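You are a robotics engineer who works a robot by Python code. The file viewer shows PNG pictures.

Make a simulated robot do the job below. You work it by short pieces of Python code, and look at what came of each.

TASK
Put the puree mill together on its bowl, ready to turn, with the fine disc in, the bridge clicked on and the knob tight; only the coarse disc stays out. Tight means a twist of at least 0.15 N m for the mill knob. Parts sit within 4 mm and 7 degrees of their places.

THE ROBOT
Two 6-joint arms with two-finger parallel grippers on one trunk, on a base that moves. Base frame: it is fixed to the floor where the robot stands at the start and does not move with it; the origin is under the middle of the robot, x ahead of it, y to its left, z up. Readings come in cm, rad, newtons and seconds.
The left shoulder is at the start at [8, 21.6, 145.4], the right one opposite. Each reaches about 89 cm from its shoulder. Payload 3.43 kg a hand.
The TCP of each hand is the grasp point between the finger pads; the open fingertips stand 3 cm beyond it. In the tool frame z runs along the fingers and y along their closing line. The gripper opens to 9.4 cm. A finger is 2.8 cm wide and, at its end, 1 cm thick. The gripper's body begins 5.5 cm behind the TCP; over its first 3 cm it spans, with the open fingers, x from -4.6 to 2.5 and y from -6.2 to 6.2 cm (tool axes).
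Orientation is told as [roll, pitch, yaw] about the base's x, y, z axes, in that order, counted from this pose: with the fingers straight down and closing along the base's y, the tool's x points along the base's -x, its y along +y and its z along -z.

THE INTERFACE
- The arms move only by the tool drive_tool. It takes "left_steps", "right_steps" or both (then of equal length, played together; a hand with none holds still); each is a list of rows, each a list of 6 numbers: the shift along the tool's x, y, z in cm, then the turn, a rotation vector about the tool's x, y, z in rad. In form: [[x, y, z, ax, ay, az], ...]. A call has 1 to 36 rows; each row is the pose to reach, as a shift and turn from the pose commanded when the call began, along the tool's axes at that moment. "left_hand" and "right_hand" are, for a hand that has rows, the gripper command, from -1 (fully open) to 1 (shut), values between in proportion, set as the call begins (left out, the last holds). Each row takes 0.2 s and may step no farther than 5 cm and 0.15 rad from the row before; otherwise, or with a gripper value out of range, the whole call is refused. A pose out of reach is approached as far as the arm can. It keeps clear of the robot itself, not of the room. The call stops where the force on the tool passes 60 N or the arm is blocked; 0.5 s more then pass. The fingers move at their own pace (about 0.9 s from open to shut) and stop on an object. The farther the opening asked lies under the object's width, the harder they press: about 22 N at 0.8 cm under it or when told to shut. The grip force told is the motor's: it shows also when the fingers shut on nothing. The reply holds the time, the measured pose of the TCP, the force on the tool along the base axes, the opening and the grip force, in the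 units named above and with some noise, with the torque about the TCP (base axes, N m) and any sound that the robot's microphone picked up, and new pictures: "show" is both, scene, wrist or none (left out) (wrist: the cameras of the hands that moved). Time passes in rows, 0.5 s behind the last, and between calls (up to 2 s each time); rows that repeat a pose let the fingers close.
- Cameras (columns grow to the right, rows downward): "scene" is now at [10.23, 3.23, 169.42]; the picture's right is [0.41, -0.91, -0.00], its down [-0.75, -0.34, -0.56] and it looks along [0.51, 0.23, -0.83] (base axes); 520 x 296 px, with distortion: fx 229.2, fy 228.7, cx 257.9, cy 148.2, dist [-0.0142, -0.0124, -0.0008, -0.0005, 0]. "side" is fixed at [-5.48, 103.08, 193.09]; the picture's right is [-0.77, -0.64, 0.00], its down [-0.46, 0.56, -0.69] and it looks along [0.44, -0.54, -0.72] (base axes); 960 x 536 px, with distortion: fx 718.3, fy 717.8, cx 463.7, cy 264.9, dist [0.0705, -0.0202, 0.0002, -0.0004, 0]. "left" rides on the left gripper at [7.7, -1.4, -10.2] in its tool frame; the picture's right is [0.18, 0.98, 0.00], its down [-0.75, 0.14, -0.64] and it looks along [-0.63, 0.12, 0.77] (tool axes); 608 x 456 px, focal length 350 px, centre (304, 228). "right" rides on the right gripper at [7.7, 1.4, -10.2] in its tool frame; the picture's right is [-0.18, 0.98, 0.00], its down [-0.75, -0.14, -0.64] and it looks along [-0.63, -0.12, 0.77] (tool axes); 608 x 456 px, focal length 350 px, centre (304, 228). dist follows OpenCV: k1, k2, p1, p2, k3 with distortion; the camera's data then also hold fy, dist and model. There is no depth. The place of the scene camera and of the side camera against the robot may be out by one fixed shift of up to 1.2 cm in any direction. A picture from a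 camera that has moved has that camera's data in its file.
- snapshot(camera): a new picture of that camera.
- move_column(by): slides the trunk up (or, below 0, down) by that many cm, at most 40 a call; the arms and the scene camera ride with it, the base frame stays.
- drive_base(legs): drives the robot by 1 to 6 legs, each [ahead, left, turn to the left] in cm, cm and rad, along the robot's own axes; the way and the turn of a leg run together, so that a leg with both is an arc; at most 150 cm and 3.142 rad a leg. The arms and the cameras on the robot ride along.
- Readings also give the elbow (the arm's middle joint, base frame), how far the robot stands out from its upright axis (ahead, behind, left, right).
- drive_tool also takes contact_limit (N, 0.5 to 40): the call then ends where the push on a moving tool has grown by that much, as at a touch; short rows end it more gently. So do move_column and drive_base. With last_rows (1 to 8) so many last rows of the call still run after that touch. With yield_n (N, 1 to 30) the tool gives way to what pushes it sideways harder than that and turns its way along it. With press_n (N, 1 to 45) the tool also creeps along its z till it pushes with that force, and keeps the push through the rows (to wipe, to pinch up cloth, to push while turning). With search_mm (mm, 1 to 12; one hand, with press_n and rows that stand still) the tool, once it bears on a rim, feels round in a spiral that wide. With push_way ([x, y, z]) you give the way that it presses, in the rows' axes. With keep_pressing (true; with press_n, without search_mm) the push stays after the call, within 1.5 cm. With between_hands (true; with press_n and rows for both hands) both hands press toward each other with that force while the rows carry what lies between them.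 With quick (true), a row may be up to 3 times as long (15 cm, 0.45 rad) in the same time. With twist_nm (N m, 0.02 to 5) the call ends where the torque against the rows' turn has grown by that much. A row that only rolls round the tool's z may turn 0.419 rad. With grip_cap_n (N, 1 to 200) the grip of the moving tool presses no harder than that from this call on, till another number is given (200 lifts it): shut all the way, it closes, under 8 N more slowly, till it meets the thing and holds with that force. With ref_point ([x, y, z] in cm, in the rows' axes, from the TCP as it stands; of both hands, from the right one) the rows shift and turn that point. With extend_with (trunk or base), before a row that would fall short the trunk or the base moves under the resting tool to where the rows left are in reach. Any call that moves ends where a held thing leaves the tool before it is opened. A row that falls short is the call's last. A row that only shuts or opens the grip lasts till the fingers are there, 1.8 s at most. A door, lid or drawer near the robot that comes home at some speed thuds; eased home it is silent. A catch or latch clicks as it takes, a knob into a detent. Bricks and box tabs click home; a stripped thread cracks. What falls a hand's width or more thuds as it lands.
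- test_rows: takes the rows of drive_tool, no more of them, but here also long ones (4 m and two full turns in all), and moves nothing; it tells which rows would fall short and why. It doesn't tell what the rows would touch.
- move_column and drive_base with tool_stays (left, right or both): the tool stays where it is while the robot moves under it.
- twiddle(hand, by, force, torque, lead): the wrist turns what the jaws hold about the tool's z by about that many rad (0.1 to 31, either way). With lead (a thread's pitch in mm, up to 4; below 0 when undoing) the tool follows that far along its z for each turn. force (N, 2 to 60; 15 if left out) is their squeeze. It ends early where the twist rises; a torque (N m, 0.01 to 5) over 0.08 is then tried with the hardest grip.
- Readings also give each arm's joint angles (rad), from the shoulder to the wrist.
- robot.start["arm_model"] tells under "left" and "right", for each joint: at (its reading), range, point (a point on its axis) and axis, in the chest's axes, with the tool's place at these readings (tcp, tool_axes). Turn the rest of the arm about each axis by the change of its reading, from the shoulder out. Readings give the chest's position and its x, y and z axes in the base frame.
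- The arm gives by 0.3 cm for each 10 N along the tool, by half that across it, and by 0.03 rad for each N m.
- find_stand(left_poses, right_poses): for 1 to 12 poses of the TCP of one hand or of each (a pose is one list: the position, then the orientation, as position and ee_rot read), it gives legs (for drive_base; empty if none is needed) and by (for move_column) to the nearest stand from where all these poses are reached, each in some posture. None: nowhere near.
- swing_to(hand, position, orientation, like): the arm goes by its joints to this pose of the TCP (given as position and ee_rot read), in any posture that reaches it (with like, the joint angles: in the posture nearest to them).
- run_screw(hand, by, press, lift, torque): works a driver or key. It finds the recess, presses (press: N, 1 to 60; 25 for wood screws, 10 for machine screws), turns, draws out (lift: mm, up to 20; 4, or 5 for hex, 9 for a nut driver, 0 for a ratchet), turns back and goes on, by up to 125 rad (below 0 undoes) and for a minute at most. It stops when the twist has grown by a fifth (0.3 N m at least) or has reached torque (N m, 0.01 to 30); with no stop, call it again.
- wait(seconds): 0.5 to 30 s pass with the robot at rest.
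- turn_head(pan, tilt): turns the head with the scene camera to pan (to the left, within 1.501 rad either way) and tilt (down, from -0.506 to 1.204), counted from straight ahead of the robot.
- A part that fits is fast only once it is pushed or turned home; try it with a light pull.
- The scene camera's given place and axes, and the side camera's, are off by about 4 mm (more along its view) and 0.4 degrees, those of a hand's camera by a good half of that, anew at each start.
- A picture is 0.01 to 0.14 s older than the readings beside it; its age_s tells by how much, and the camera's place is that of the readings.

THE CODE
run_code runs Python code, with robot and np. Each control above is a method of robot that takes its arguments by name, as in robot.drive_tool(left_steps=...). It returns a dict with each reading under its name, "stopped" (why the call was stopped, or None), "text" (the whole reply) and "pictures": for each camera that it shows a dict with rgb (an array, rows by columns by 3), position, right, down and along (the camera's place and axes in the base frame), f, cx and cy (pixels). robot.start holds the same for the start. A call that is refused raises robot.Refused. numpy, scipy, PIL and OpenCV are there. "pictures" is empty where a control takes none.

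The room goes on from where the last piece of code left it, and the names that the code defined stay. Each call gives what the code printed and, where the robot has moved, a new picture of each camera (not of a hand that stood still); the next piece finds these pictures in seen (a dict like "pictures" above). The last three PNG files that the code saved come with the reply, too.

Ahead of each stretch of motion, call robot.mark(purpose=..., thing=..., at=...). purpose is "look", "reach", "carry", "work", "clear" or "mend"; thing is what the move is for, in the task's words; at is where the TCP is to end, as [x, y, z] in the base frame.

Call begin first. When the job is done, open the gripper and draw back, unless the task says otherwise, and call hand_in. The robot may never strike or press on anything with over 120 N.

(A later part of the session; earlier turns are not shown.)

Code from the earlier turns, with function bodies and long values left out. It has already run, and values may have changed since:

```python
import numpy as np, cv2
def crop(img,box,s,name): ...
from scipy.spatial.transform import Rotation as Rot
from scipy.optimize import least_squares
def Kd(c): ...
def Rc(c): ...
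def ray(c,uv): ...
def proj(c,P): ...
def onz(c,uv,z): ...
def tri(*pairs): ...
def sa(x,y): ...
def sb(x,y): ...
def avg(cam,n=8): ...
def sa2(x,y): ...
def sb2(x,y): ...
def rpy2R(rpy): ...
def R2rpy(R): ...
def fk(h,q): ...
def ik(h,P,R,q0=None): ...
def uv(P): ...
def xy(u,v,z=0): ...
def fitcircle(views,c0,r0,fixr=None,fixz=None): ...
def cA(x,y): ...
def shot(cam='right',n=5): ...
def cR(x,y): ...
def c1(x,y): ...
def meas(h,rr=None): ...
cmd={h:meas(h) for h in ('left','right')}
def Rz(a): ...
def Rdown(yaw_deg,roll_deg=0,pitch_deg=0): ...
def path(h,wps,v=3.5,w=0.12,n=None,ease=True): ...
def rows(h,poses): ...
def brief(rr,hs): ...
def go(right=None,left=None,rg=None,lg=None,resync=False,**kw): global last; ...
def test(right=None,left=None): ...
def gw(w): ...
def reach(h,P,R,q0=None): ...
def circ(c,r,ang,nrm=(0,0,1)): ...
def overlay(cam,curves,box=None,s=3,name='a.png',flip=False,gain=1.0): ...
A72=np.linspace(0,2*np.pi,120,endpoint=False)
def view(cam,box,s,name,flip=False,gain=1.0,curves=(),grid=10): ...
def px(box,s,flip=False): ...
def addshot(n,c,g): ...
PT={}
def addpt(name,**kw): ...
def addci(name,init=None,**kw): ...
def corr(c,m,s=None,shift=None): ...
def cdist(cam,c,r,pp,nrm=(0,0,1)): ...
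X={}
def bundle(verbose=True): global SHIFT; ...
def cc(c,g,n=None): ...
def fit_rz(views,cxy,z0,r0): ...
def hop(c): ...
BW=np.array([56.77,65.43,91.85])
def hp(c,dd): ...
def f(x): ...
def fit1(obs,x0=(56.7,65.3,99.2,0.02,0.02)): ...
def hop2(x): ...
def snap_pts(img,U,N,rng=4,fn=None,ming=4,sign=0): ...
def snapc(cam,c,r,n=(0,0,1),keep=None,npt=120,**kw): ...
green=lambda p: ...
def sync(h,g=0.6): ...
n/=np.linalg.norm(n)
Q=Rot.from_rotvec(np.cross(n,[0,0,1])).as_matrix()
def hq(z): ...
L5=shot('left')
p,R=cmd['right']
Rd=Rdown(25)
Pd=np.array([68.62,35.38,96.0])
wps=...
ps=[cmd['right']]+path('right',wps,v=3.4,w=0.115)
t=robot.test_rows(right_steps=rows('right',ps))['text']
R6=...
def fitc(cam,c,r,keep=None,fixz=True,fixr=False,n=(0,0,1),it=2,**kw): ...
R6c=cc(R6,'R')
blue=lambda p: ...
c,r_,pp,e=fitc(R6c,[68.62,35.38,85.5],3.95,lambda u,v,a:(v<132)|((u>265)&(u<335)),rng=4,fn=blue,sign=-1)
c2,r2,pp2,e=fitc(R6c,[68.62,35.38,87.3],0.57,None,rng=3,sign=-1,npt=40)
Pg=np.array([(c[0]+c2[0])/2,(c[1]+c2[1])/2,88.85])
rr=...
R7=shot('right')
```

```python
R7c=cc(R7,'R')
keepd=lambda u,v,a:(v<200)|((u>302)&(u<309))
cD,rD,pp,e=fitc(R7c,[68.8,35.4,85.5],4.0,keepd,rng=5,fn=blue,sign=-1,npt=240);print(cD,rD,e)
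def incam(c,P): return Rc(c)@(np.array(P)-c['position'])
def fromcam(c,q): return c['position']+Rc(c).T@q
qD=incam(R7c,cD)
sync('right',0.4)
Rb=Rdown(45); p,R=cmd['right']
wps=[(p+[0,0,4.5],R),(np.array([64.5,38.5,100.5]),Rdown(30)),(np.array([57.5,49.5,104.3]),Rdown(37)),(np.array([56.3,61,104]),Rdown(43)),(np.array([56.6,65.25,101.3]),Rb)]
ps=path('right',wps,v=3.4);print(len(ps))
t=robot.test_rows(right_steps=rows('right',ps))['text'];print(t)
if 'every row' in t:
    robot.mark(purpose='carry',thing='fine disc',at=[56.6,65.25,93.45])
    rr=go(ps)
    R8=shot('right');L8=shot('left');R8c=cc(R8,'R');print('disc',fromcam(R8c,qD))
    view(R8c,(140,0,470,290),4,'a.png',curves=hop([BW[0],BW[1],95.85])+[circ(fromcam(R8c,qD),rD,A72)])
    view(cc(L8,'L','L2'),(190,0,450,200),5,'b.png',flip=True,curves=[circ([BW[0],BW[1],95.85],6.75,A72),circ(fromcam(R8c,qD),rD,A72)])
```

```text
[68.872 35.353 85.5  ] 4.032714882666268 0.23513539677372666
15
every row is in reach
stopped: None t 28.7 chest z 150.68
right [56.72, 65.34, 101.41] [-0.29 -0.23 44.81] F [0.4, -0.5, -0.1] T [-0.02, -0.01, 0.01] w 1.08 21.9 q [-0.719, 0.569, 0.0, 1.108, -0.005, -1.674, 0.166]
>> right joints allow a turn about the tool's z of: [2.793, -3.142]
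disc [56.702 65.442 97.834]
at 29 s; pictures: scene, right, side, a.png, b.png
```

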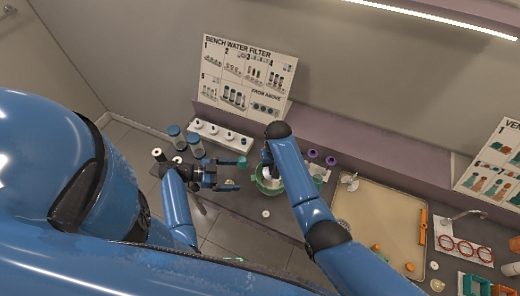

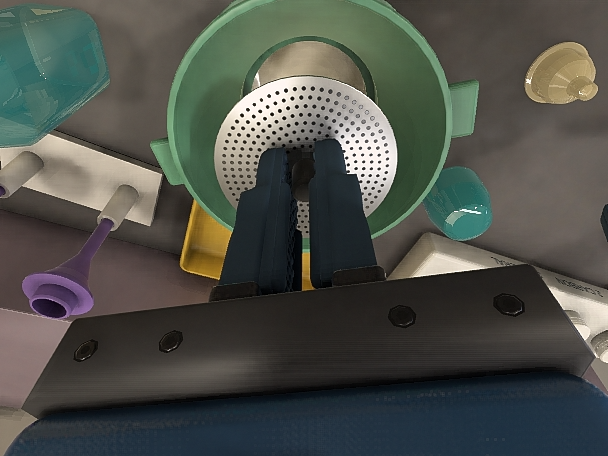

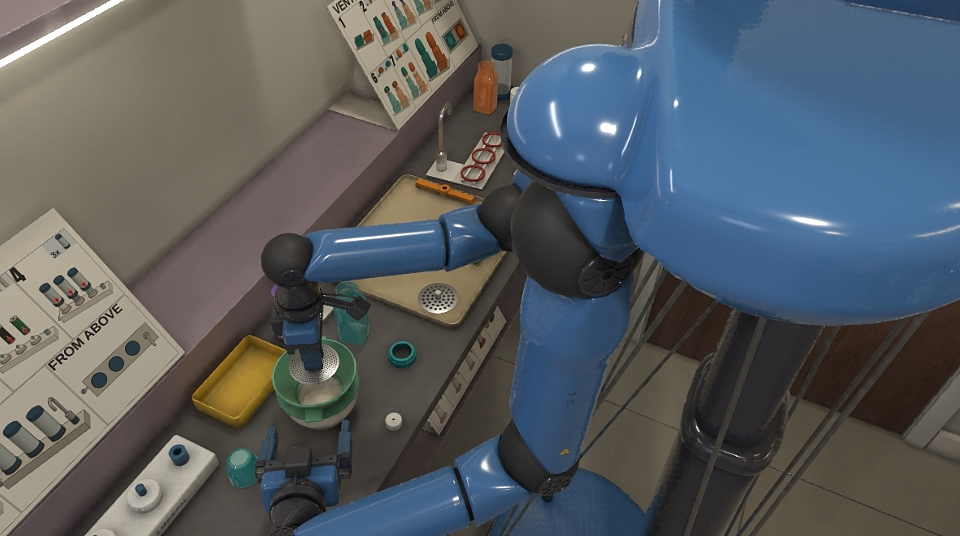

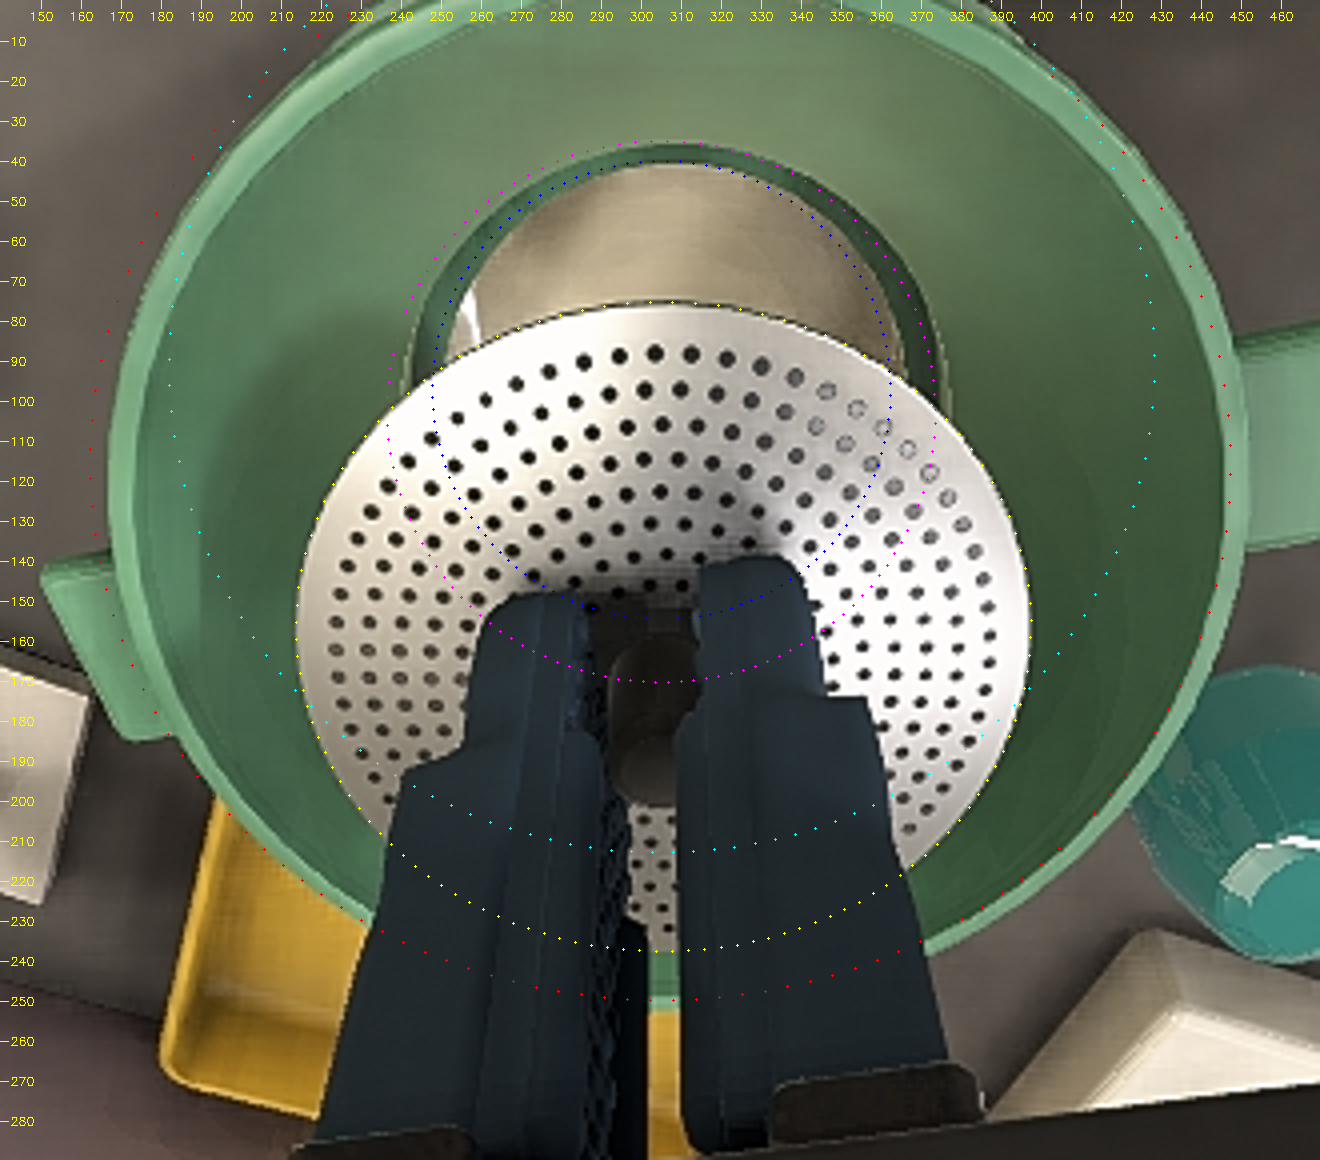

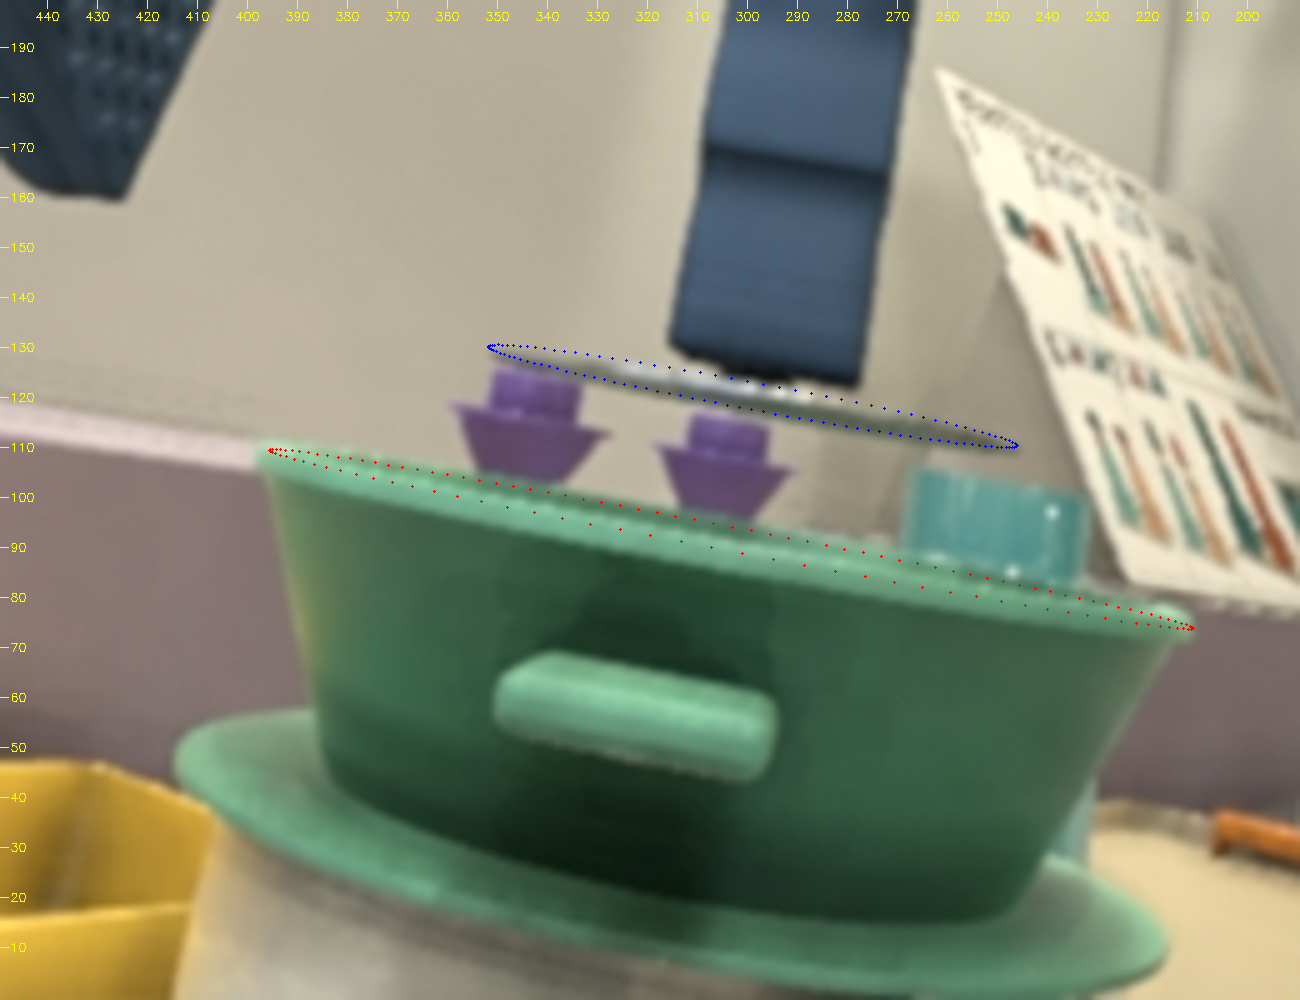

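```python
a=fitc(R8c,[56.65,65.62,95.85],6.75,lambda u,v,a:((v>25)&(v<80))|((v>140)&(v<165)&(u>400))|((v>85)&(v<132)&(u<200))|((v>205)&(v<232)&((u<228)|(u>378))),rng=5,fn=green,sign=-1,npt=240);print(a[0],a[1],a[3],len(a[2]))
b=fitc(R8c,[56.65,65.62,89.8],3.55,lambda u,v,a:(v<80),rng=4,fn=green,sign=1,npt=200);print(b[0],b[1],b[3],len(b[2]))
b2=fitc(R8c,[56.65,65.62,89.8],3.53,lambda u,v,a:(v<80),fixr=True,rng=4,fn=green,sign=1,npt=200);print(b2[0],b2[1],b2[3])
d8=fitc(R8c,fromcam(R8c,qD),rD,keepd,rng=3,fn=lambda p:p[:,2]*2-p[:,1],sign=-1,npt=240);print('disc',d8[0],d8[1],d8[3])
```

```text
[56.783 65.7   95.85 ] 6.811185799257966 0.1464666685666432 77
[56.7   65.621 89.8  ] 3.5905770553426004 0.09925248991922547 73
[56.64  65.583 89.8  ] 3.53 0.26568565482091455
disc [56.717 65.45  97.834] 4.027519113168876 0.2726648216118359
at 29 s; pictures: none, as the robot has not moved
```

```python
sync('right',0.5)
p,R=cmd['right'];pm=meas('right')[0]
T=np.array([pm[0]+0.0,pm[1]+0.2,95.2]);print(T)
rr=go(path('right',[(T+[0,0,3],Rb),(T,Rb)],v=2.0))
R9=shot('right');R9c=cc(R9,'R');print('disc',fromcam(R9c,qD))
a=fitc(R9c,[56.7,65.62,95.95],6.75,lambda u,v,a:((v>5)&(v<110))|((v>200)&(v<265)&(u>400))|((v>130)&(v<180)&(u<200))|((v>240)&(v<285)&((u<205)|(u>400))),rng=6,fn=green,sign=-1,npt=240);print(a[0],a[1],a[3],len(a[2]))
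view(R9c,(60,0,560,330),3,'a.png',curves=[a[2]]+hop([56.69,65.61,95.95])[:3])
```

```text
[56.72 65.54 95.2 ]
stopped: None t 30.4 chest z 150.68
right [56.55, 65.58, 95.08] [-0.29 -0.23 44.81] F [-0.8, -0.3, -0.3] T [-0.01, 0.0, -0.02] w 1.08 22.4 q [-0.721, 0.611, 0.0, 0.84, -0.005, -1.447, 0.169]
>> right joints allow a turn about the tool's z of: [2.793, -3.142]
disc [56.792 65.816 91.606]
[56.865 65.795 95.95 ] 6.81753648578559 1.7864890684879065 83
at 30 s; pictures: scene, right, side, a.png
```

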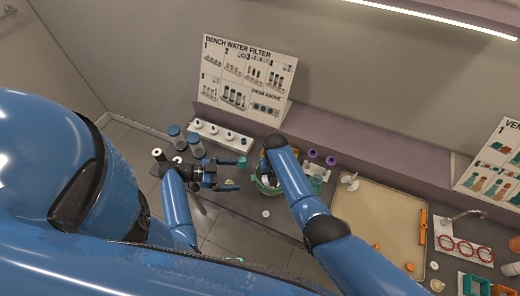

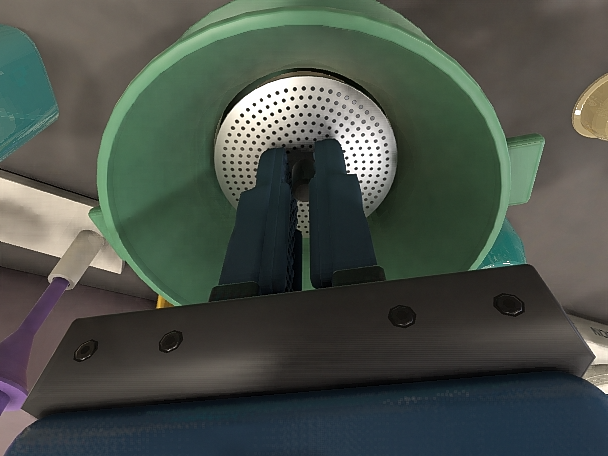

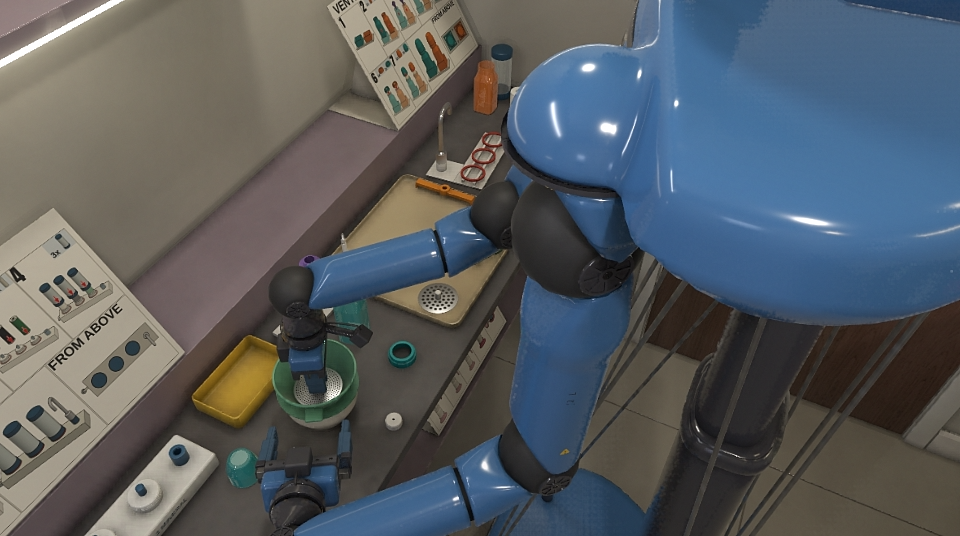

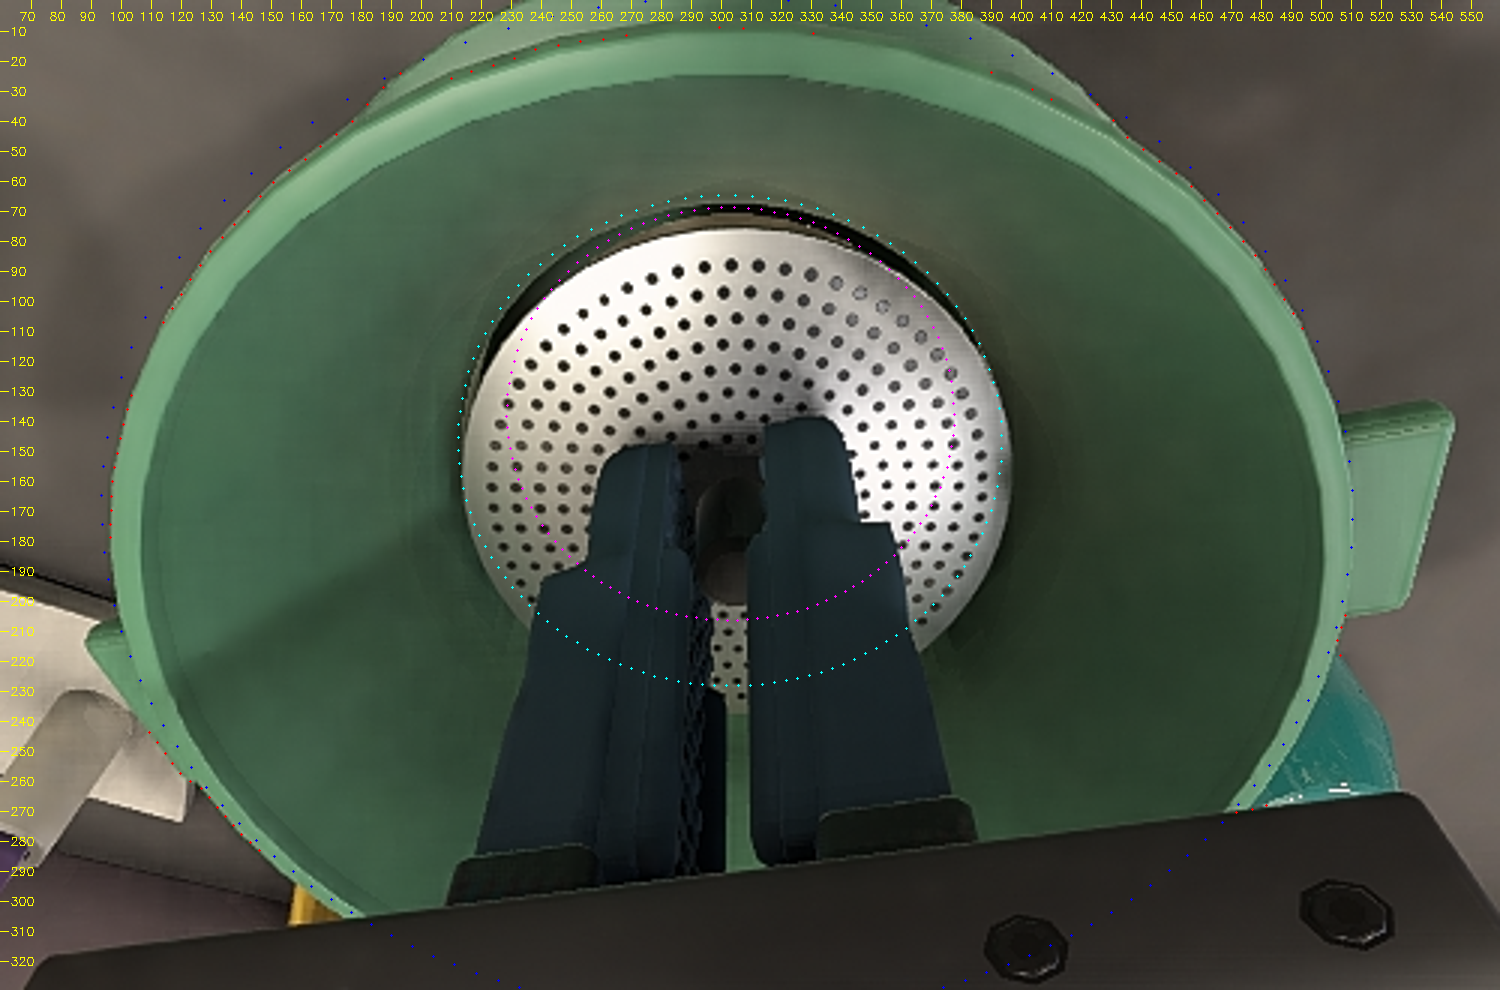

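```python
p,R=cmd['right']
ps=[(p+np.array([0.04,-0.02,-dz]),R) for dz in (0.4,0.8,1.1,1.35,1.55,1.7,1.85,2.0)]
rr=go(ps,contact_limit=3)
R10=shot('right');R10c=cc(R10,'R');print('disc',fromcam(R10c,qD))
view(R10c,(160,20,460,270),4,'a.png',gain=1.5)
```

```text
stopped: stopped in row 3 (right hand): the force on the tool changed by as much as was asked; the commanded pose now lies on the row's line, as far along as the tool got t 31.6 chest z 150.62
right [56.61, 65.6, 94.46] [-0.29 -0.23 44.81] F [-0.3, 0.5, -1.3] T [0.02, 0.02, 0.0] w 1.08 21.8 q [-0.721, 0.618, 0.0, 0.808, -0.005, -1.422, 0.169]
>> right joints allow a turn about the tool's z of: [2.793, -3.142]
>> stopped in row 3 (right hand): the force on the tool changed by as much as was asked; the commanded pose now lies on the row's line, as far along as the tool got
disc [56.875 65.811 91.087]
at 32 s; pictures: scene, right, side, a.png
```

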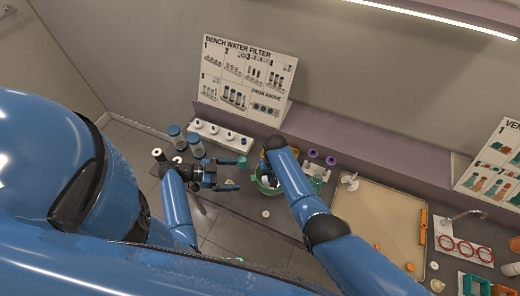

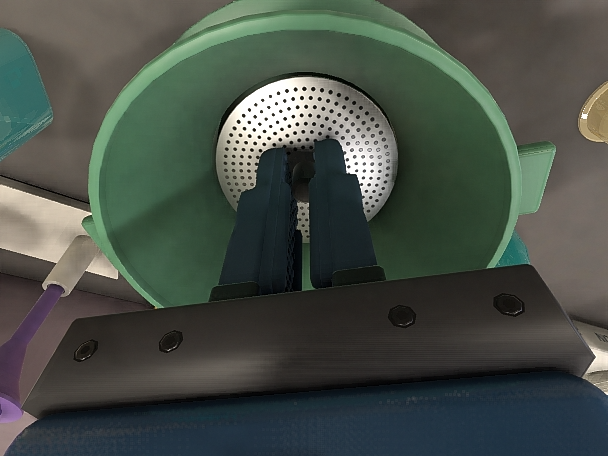

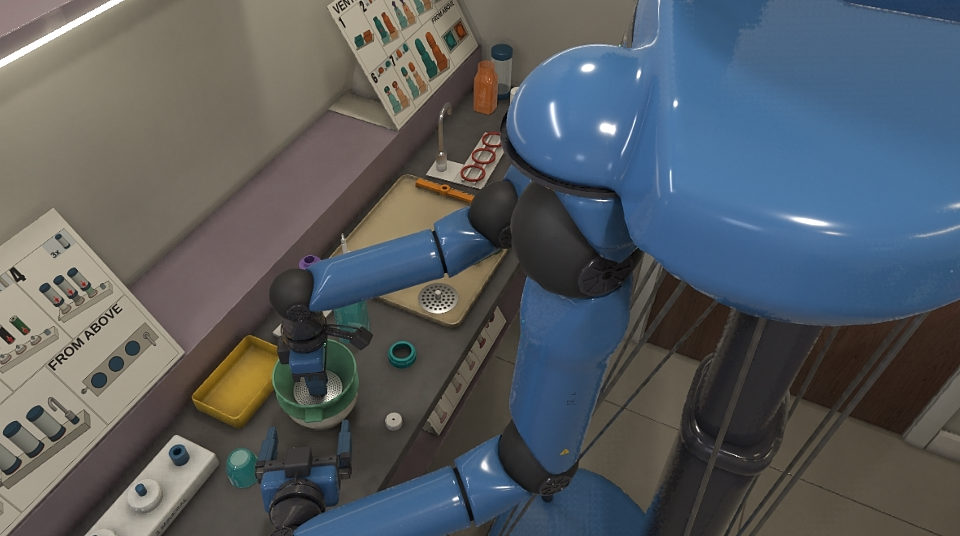

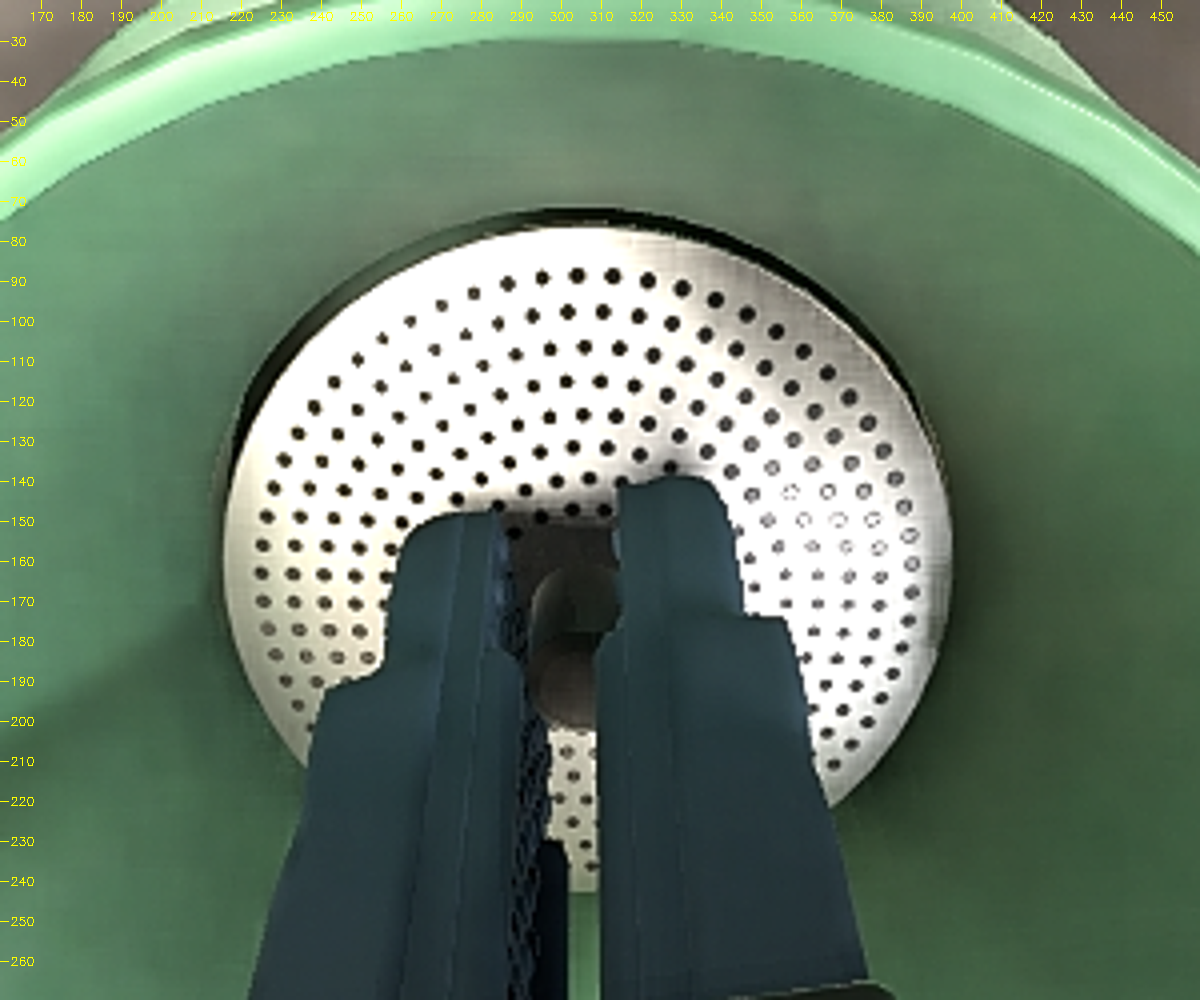

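```python
from scipy import ndimage as ndi
from scipy.spatial import cKDTree
def holes(cam,mask):
    g=cam['rgb'].astype(float).mean(2); d=ndi.gaussian_filter(g,3)-ndi.gaussian_filter(g,0.8); d=d/(ndi.gaussian_filter(g,3)+10)
    mx=(d==ndi.maximum_filter(d,5))&(d>0.2); out=[]
    for v,u in zip(*np.nonzero(mx)):
        if not mask(u,v): continue
        w=np.clip(d[v-2:v+3,u-2:u+3],0,None); yy,xx=np.mgrid[-2:3,-2:3]; out.append((u+(w*xx).sum()/w.sum(),v+(w*yy).sum()/w.sum()))
    return np.array(out)
m=lambda u,v:(((u-305.5)/86)**2+((v-156)/76)**2<1)&((v<134)|((u<254)&(v<188))|((u>350)&(v<170))|((u>366)&(v<212)))|((u>298)&(u<308)&(v>204)&(v<238))
h7=holes(R7,m);h10=holes(R10,m)
Pw=np.array([onz(R7c,p,85.5) for p in h7])-cD
cur=h7.copy(); K,_=Kd(R7c); rv=Rot.from_matrix(Rc(R7c)).as_rotvec(); tv=qD.copy()
for it in range(5):
    dd,ii=cKDTree(h10).query(cur+([1,1.5] if it==0 else [0,0])); ok=dd<(2.5 if it<2 else 1.0)
    _,rv,tv=cv2.solvePnP(Pw[ok],h10[ii[ok]],K,None,rv.reshape(3,1).copy(),tv.reshape(3,1).copy(),True)
    cur=cv2.projectPoints(Pw,rv,tv,K,None)[0][:,0]
print(ok.sum(),len(ok),np.abs(cur[ok]-h10[ii[ok]]).mean())
nD=Rc(R10c).T@Rot.from_rotvec(rv.ravel()).as_matrix()[:,2]; cD10=fromcam(R10c,tv.ravel());print('disc',cD10,nD)
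a=fitc(R10c,[56.8,65.75,96.0],6.78,lambda u,v,a:((v>65)&(v<135))|((v>220)&(v<262)&(u>400))|((v>130)&(v<205)&(u<200))|((v>250)&(v<300)&(u<205)),rng=6,fn=green,sign=-1,npt=240);print(a[0],a[1],a[3],len(a[2]))
for z in (90.9,91.1,91.3):
    b=fitc(R10c,[56.8,65.75,z],4.1,lambda u,v,a:(v<135),rng=3,sign=1,npt=200,fn=green);print(b[0],b[1],b[3],len(b[2]))
view(R10c,(160,20,460,270),4,'a.png',gain=1.5,curves=[b[2],circ(cD10,rD,A72,nD)])
```

```text
146 157 0.04355930686285133
disc [56.934 65.887 91.097] [-0.05  -0.053  0.997]
[56.945 65.827 96.   ] 6.841494068502764 0.8208305385221313 63
[56.8   65.757 90.9  ] 4.093036417307117 0.0 1
[56.804 65.751 91.1  ] 4.098463907957493 3.252604864430039e-07 2
[56.799 65.742 91.3  ] 4.107694489109531 0.0 1
at 32 s; pictures: a.png
```

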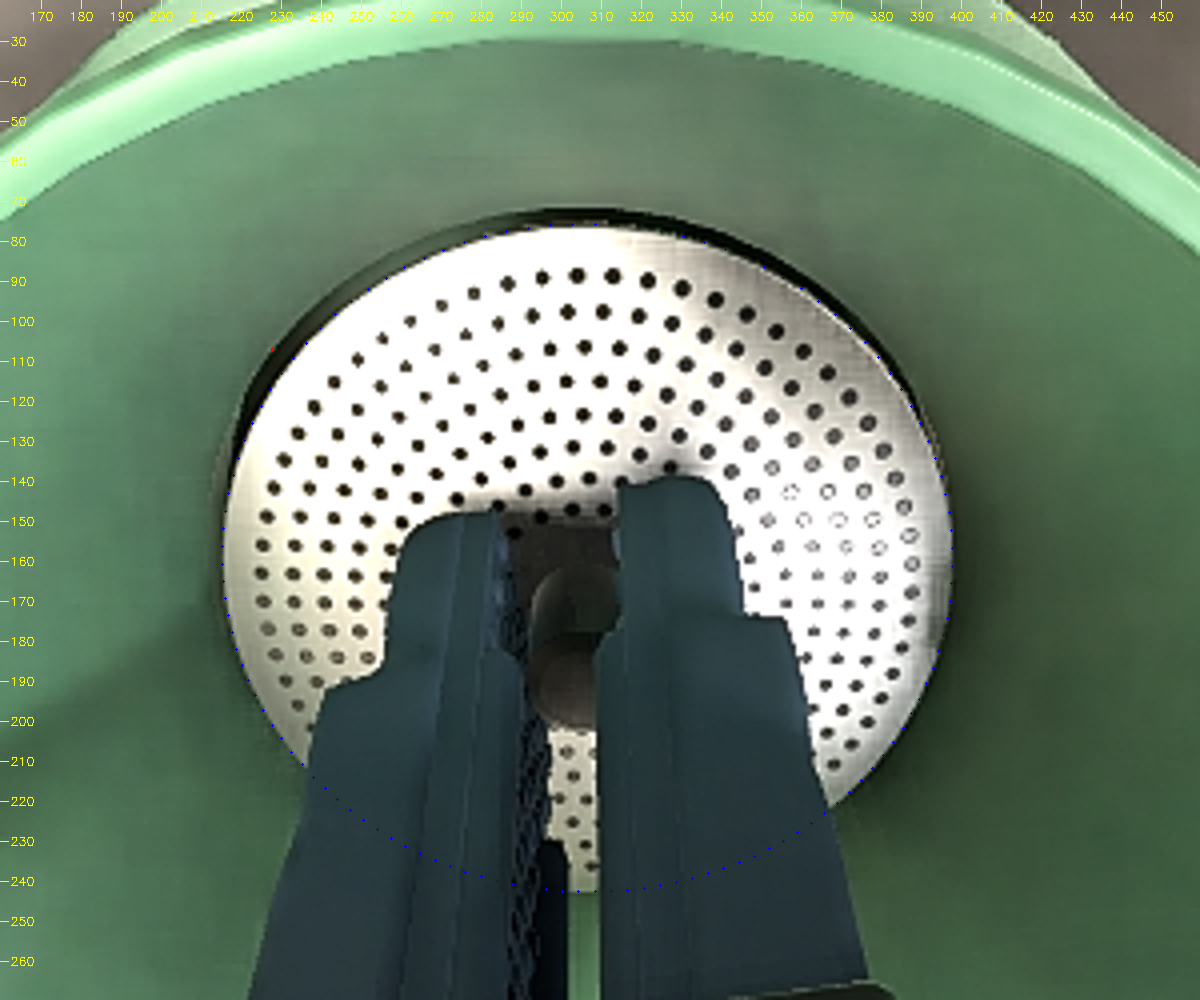

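```python
p,R=cmd['right']; c=p+np.array([0.12,0.12,-3.45])
def lev(fr,sh): 
    Q=Rot.from_rotvec(fr*np.cross(nD,[0,0,1])).as_matrix(); return (c+np.array(sh)+Q@(p-c),Q@R)
sh=np.array([-0.09,-0.14,0])
ps=[lev(0.2,sh),lev(0.5,sh+[0,0,-0.25]),lev(0.8,sh+[0,0,-0.5])]+[lev(0.8,sh+[0,0,-dz]) for dz in (0.7,0.85,1.0,1.15,1.3,1.45)]
rr=go(ps,contact_limit=3.5)
R11=shot('right');R11c=cc(R11,'R')
def discpose(cam,rv,tv):
    hh=holes(cam,m);cur=cv2.projectPoints(Pw,rv,tv,K,None)[0][:,0]
    for it in range(6):
        dd,ii=cKDTree(hh).query(cur); ok=dd<(3 if it<3 else 1.0)
        _,rv,tv=cv2.solvePnP(Pw[ok],hh[ii[ok]],K,None,rv.reshape(3,1).copy(),tv.reshape(3,1).copy(),True)
        cur=cv2.projectPoints(Pw,rv,tv,K,None)[0][:,0]
    return fromcam(cam,tv.ravel()),Rc(cam).T@Rot.from_rotvec(rv.ravel()).as_matrix()[:,2],ok.sum()
print(discpose(R11c,rv,tv))
view(R11c,(160,20,460,270),4,'a.png',gain=1.5)
```

```text
stopped: stopped in row 9 (right hand): the force on the tool changed by as much as was asked; the commanded pose now lies on the row's line, as far along as the tool got t 34.1 chest z 150.59
right [56.75, 65.51, 93.37] [-0.17  3.55 45.09] F [-0.5, -0.2, 0.9] T [0.0, 0.02, -0.01] w 1.08 21.9 q [-0.714, 0.705, 0.0, 0.606, 0.009, -1.372, 0.155]
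>> right joints allow a turn about the tool's z of: [2.793, -3.142]
>> stopped in row 9 (right hand): the force on the tool changed by as much as was asked; the commanded pose now lies on the row's line, as far along as the tool got
(array([56.78 , 65.428, 89.904]), array([-0.002,  0.   ,  1.   ]), np.int64(149))
at 34 s; pictures: scene, right, side, a.png
```

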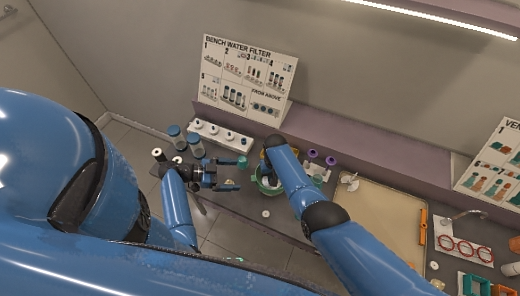

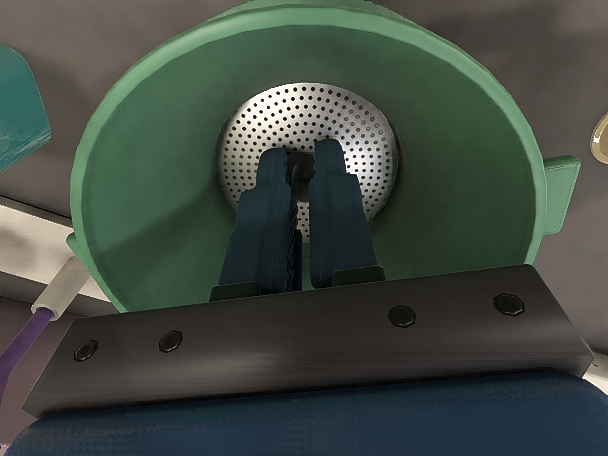

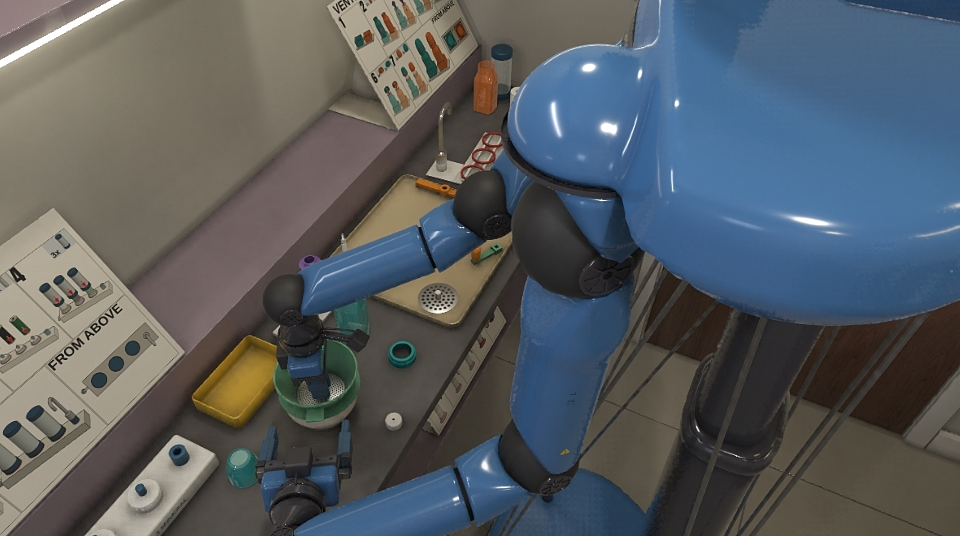

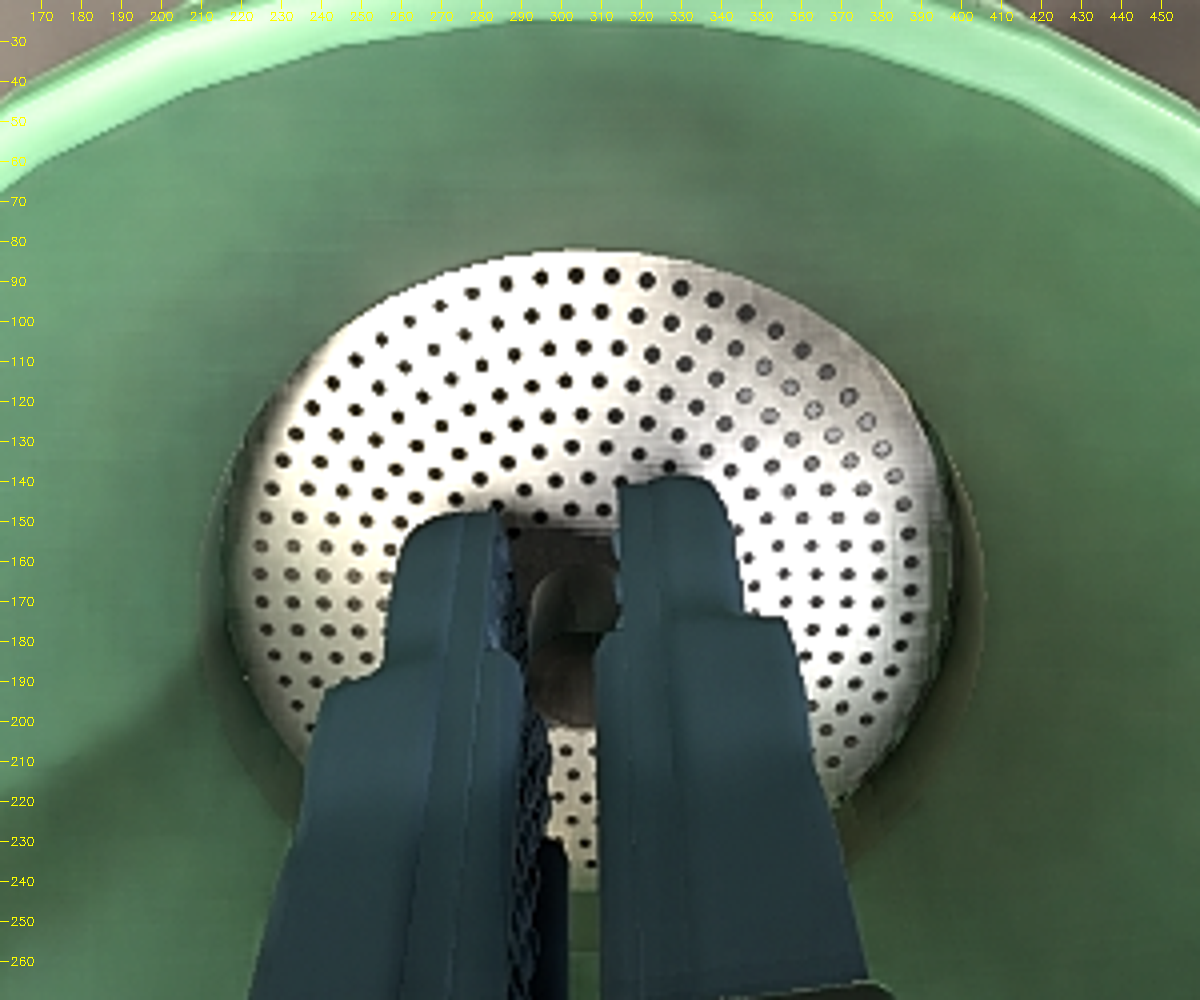

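```python
cmd['right']=meas('right');p,R=cmd['right']
robot.mark(purpose='clear',thing='fine disc',at=list(p+[0,0,6]))
rr=go([cmd['right']],rg=gw(2.8))
sync('right',0.5);p,R=cmd['right']
Rp=Rdown(13);Pp=np.array([77.58,39.62,100.2])
wps=[(p+[0,0,5],Rdown(45,0,1.5)),(np.array([58.5,63,103]),Rdown(42)),(np.array([67.5,52,105]),Rdown(28)),(np.array([76,41.5,103]),Rdown(15)),(Pp,Rp)]
ps=path('right',wps,v=3.4);print(len(ps))
t=robot.test_rows(right_steps=rows('right',ps+[(Pp+[0,0,-3.5],Rp),(Pp+[0,0,-7],Rp)]))['text'];print(t)
if 'every row' in t:
    robot.mark(purpose='reach',thing='paddle',at=[77.58,39.62,93.2])
    rr=go(ps)
    R12=shot('right');R12c=cc(R12,'R');L12=shot('left');C12=avg('scene');S12=avg('side')
    pc=np.array([77.58,39.62,0])
    view(R12c,(225,10,385,200),6,'a.png',curves=[np.array([X[k] for k in('bladeAlow','bladeAhigh','bladeBhigh','bladeBlow','shafttop')])])
    view(cc(L12,'L','L2'),(190,0,450,200),5,'b.png',flip=True,curves=[circ([56.69,65.61,95.85],6.75,A72)])
```

```text
stopped: None t 34.9 chest z 150.59
right [56.77, 65.53, 93.32] [-0.17  3.55 45.09] F [-0.1, 0.4, 0.7] T [0.01, 0.02, -0.02] w 2.81 0.0 q [-0.714, 0.707, 0.0, 0.602, 0.009, -1.37, 0.155]
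>> right joints allow a turn about the tool's z of: [2.793, -3.142]
15
every row is in reach
stopped: None t 38.4 chest z 150.59
right [77.42, 39.51, 100.14] [ 0.17  0.11 13.29] F [0.2, -0.1, 0.6] T [0.01, 0.03, -0.02] w 2.81 0.1 q [-0.11, 0.621, 0.0, 0.981, 0.002, -1.604, 0.108]
>> right joints allow a turn about the tool's z of: [2.793, -2.967]
at 38 s; pictures: scene, right, side, a.png, b.png
```

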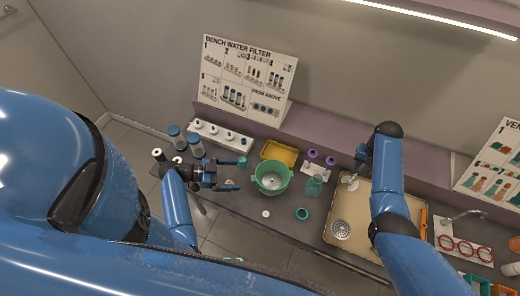

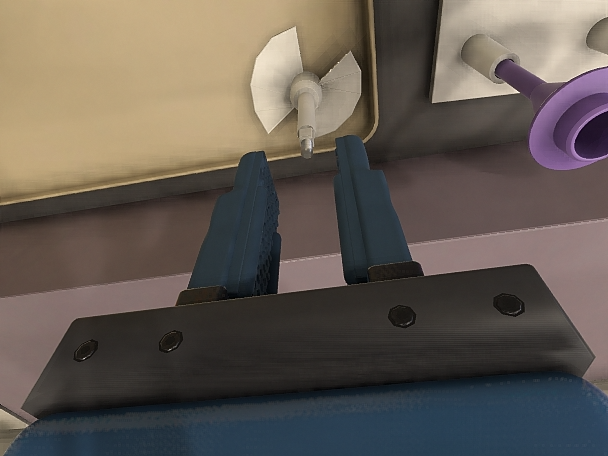

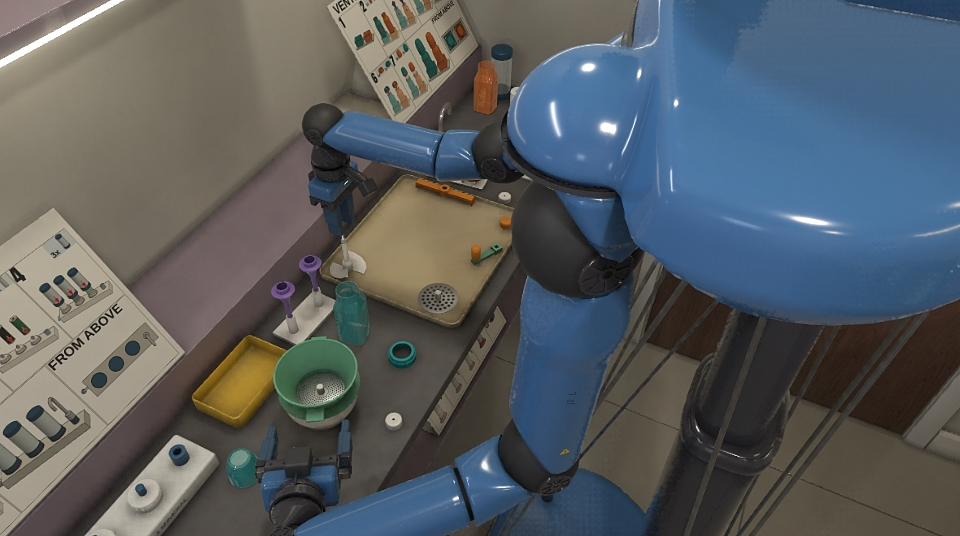

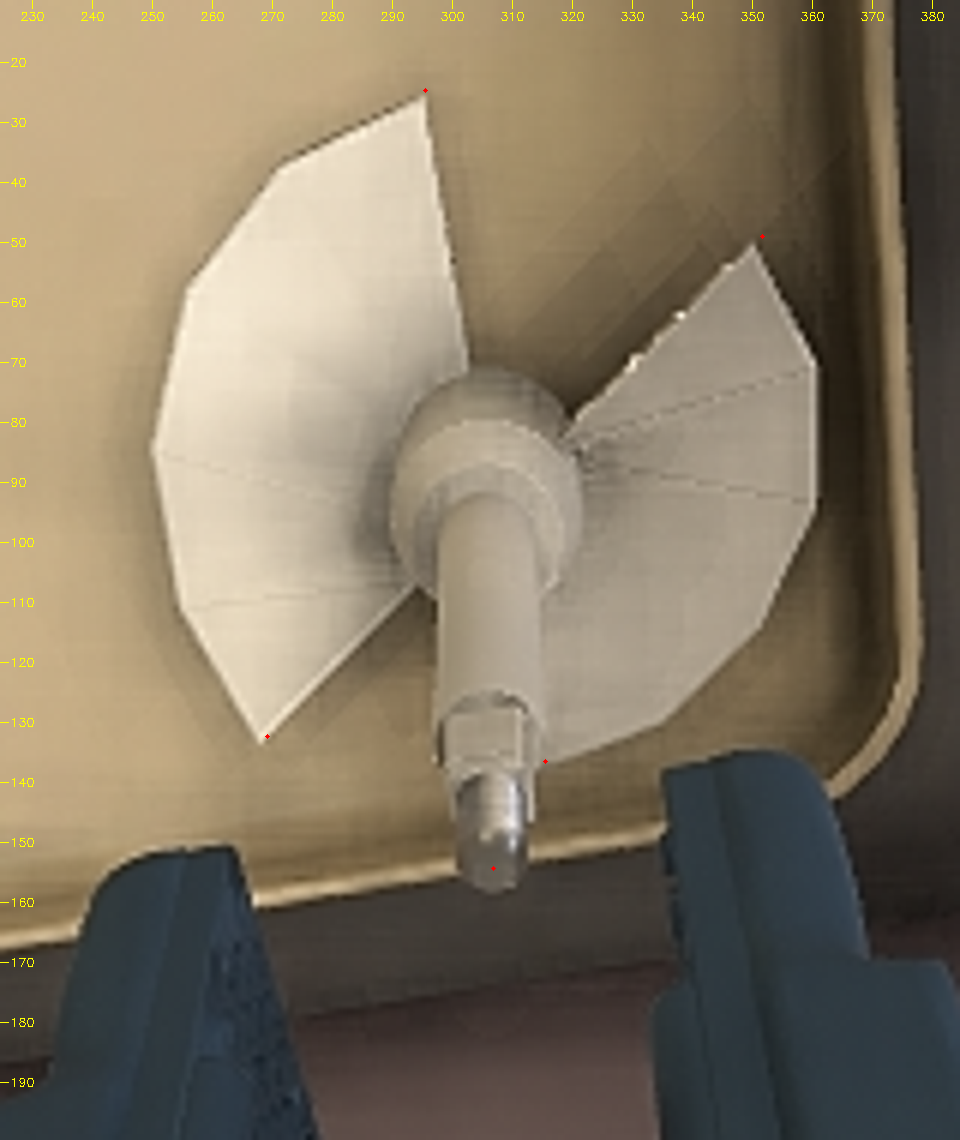

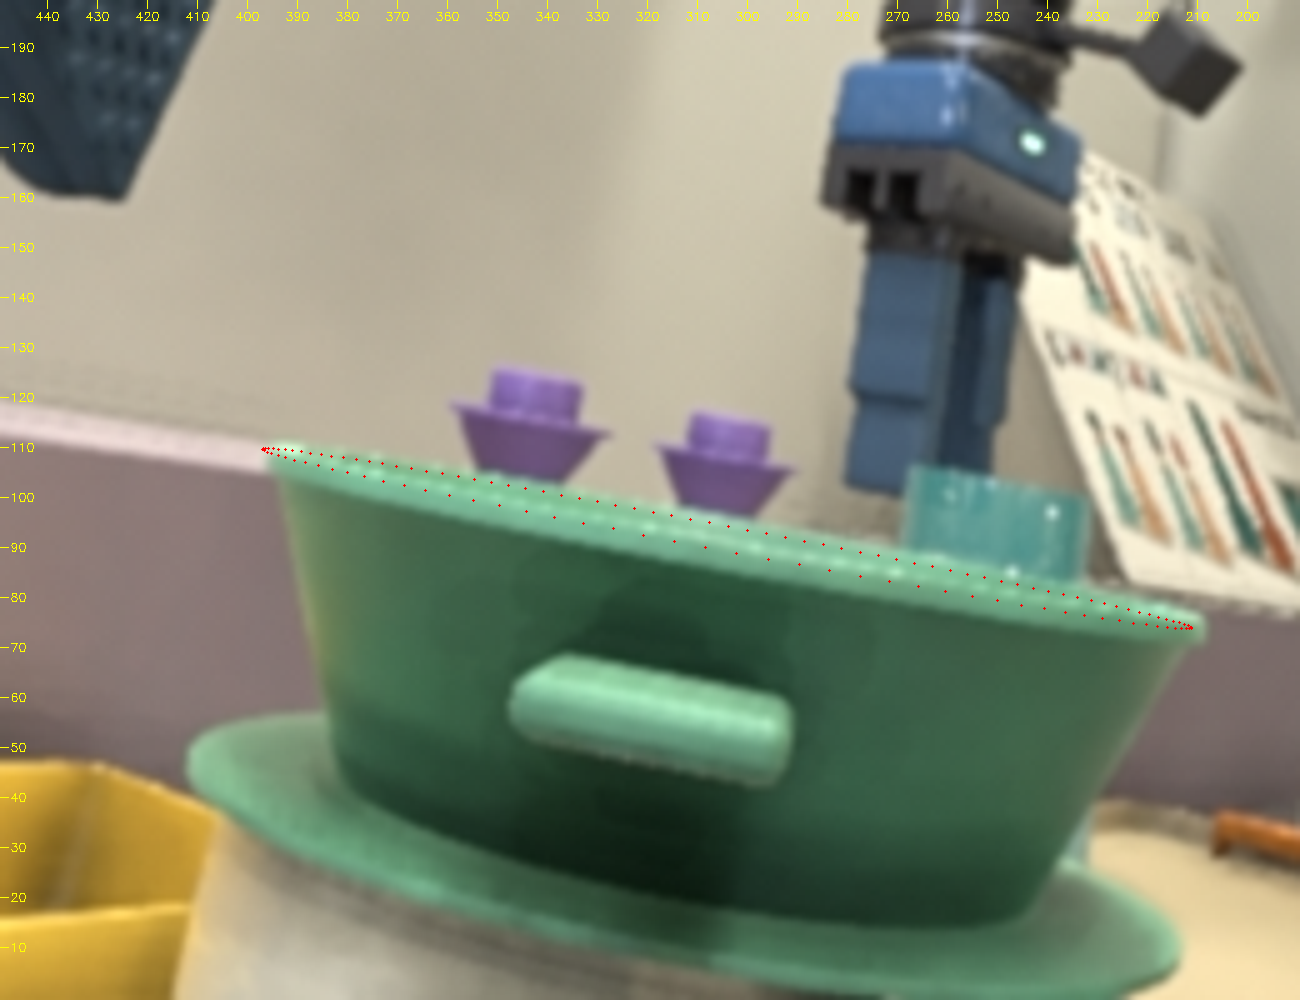

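```python
sync('right',0.6)
Pg=np.array([77.6,39.62,93.2])
rr=go(path('right',[(Pg+[0,0,3.5],Rp),(Pg,Rp)],v=2.2))
if not rr['stopped'] and np.linalg.norm(rr['right_contact_force'])<3:
    rr=go([cmd['right']],rg=1)
R13=shot('right');R13c=cc(R13,'R')
view(R13c,(215,30,395,250),5,'a.png',curves=[np.array([X[k] for k in('bladeAlow','bladeAhigh','bladeBhigh','bladeBlow','shafttop')])])
```

```text
stopped: None t 39.9 chest z 150.59
right [77.32, 39.57, 93.05] [ 0.11  0.06 12.83] F [0.0, -0.3, -1.0] T [0.03, 0.03, 0.05] w 2.81 0.0 q [-0.112, 0.707, 0.0, 0.595, 0.0, -1.302, 0.119]
>> right joints allow a turn about the tool's z of: [2.793, -3.142]
stopped: None t 40.9 chest z 150.59
right [77.34, 39.58, 93.04] [ 0.11  0.06 12.83] F [0.2, 0.3, -0.1] T [-0.01, 0.01, 0.0] w 0.9 21.6 q [-0.112, 0.71, 0.0, 0.59, 0.0, -1.3, 0.119]
>> right joints allow a turn about the tool's z of: [2.793, -3.142]
at 41 s; pictures: scene, right, side, a.png
```

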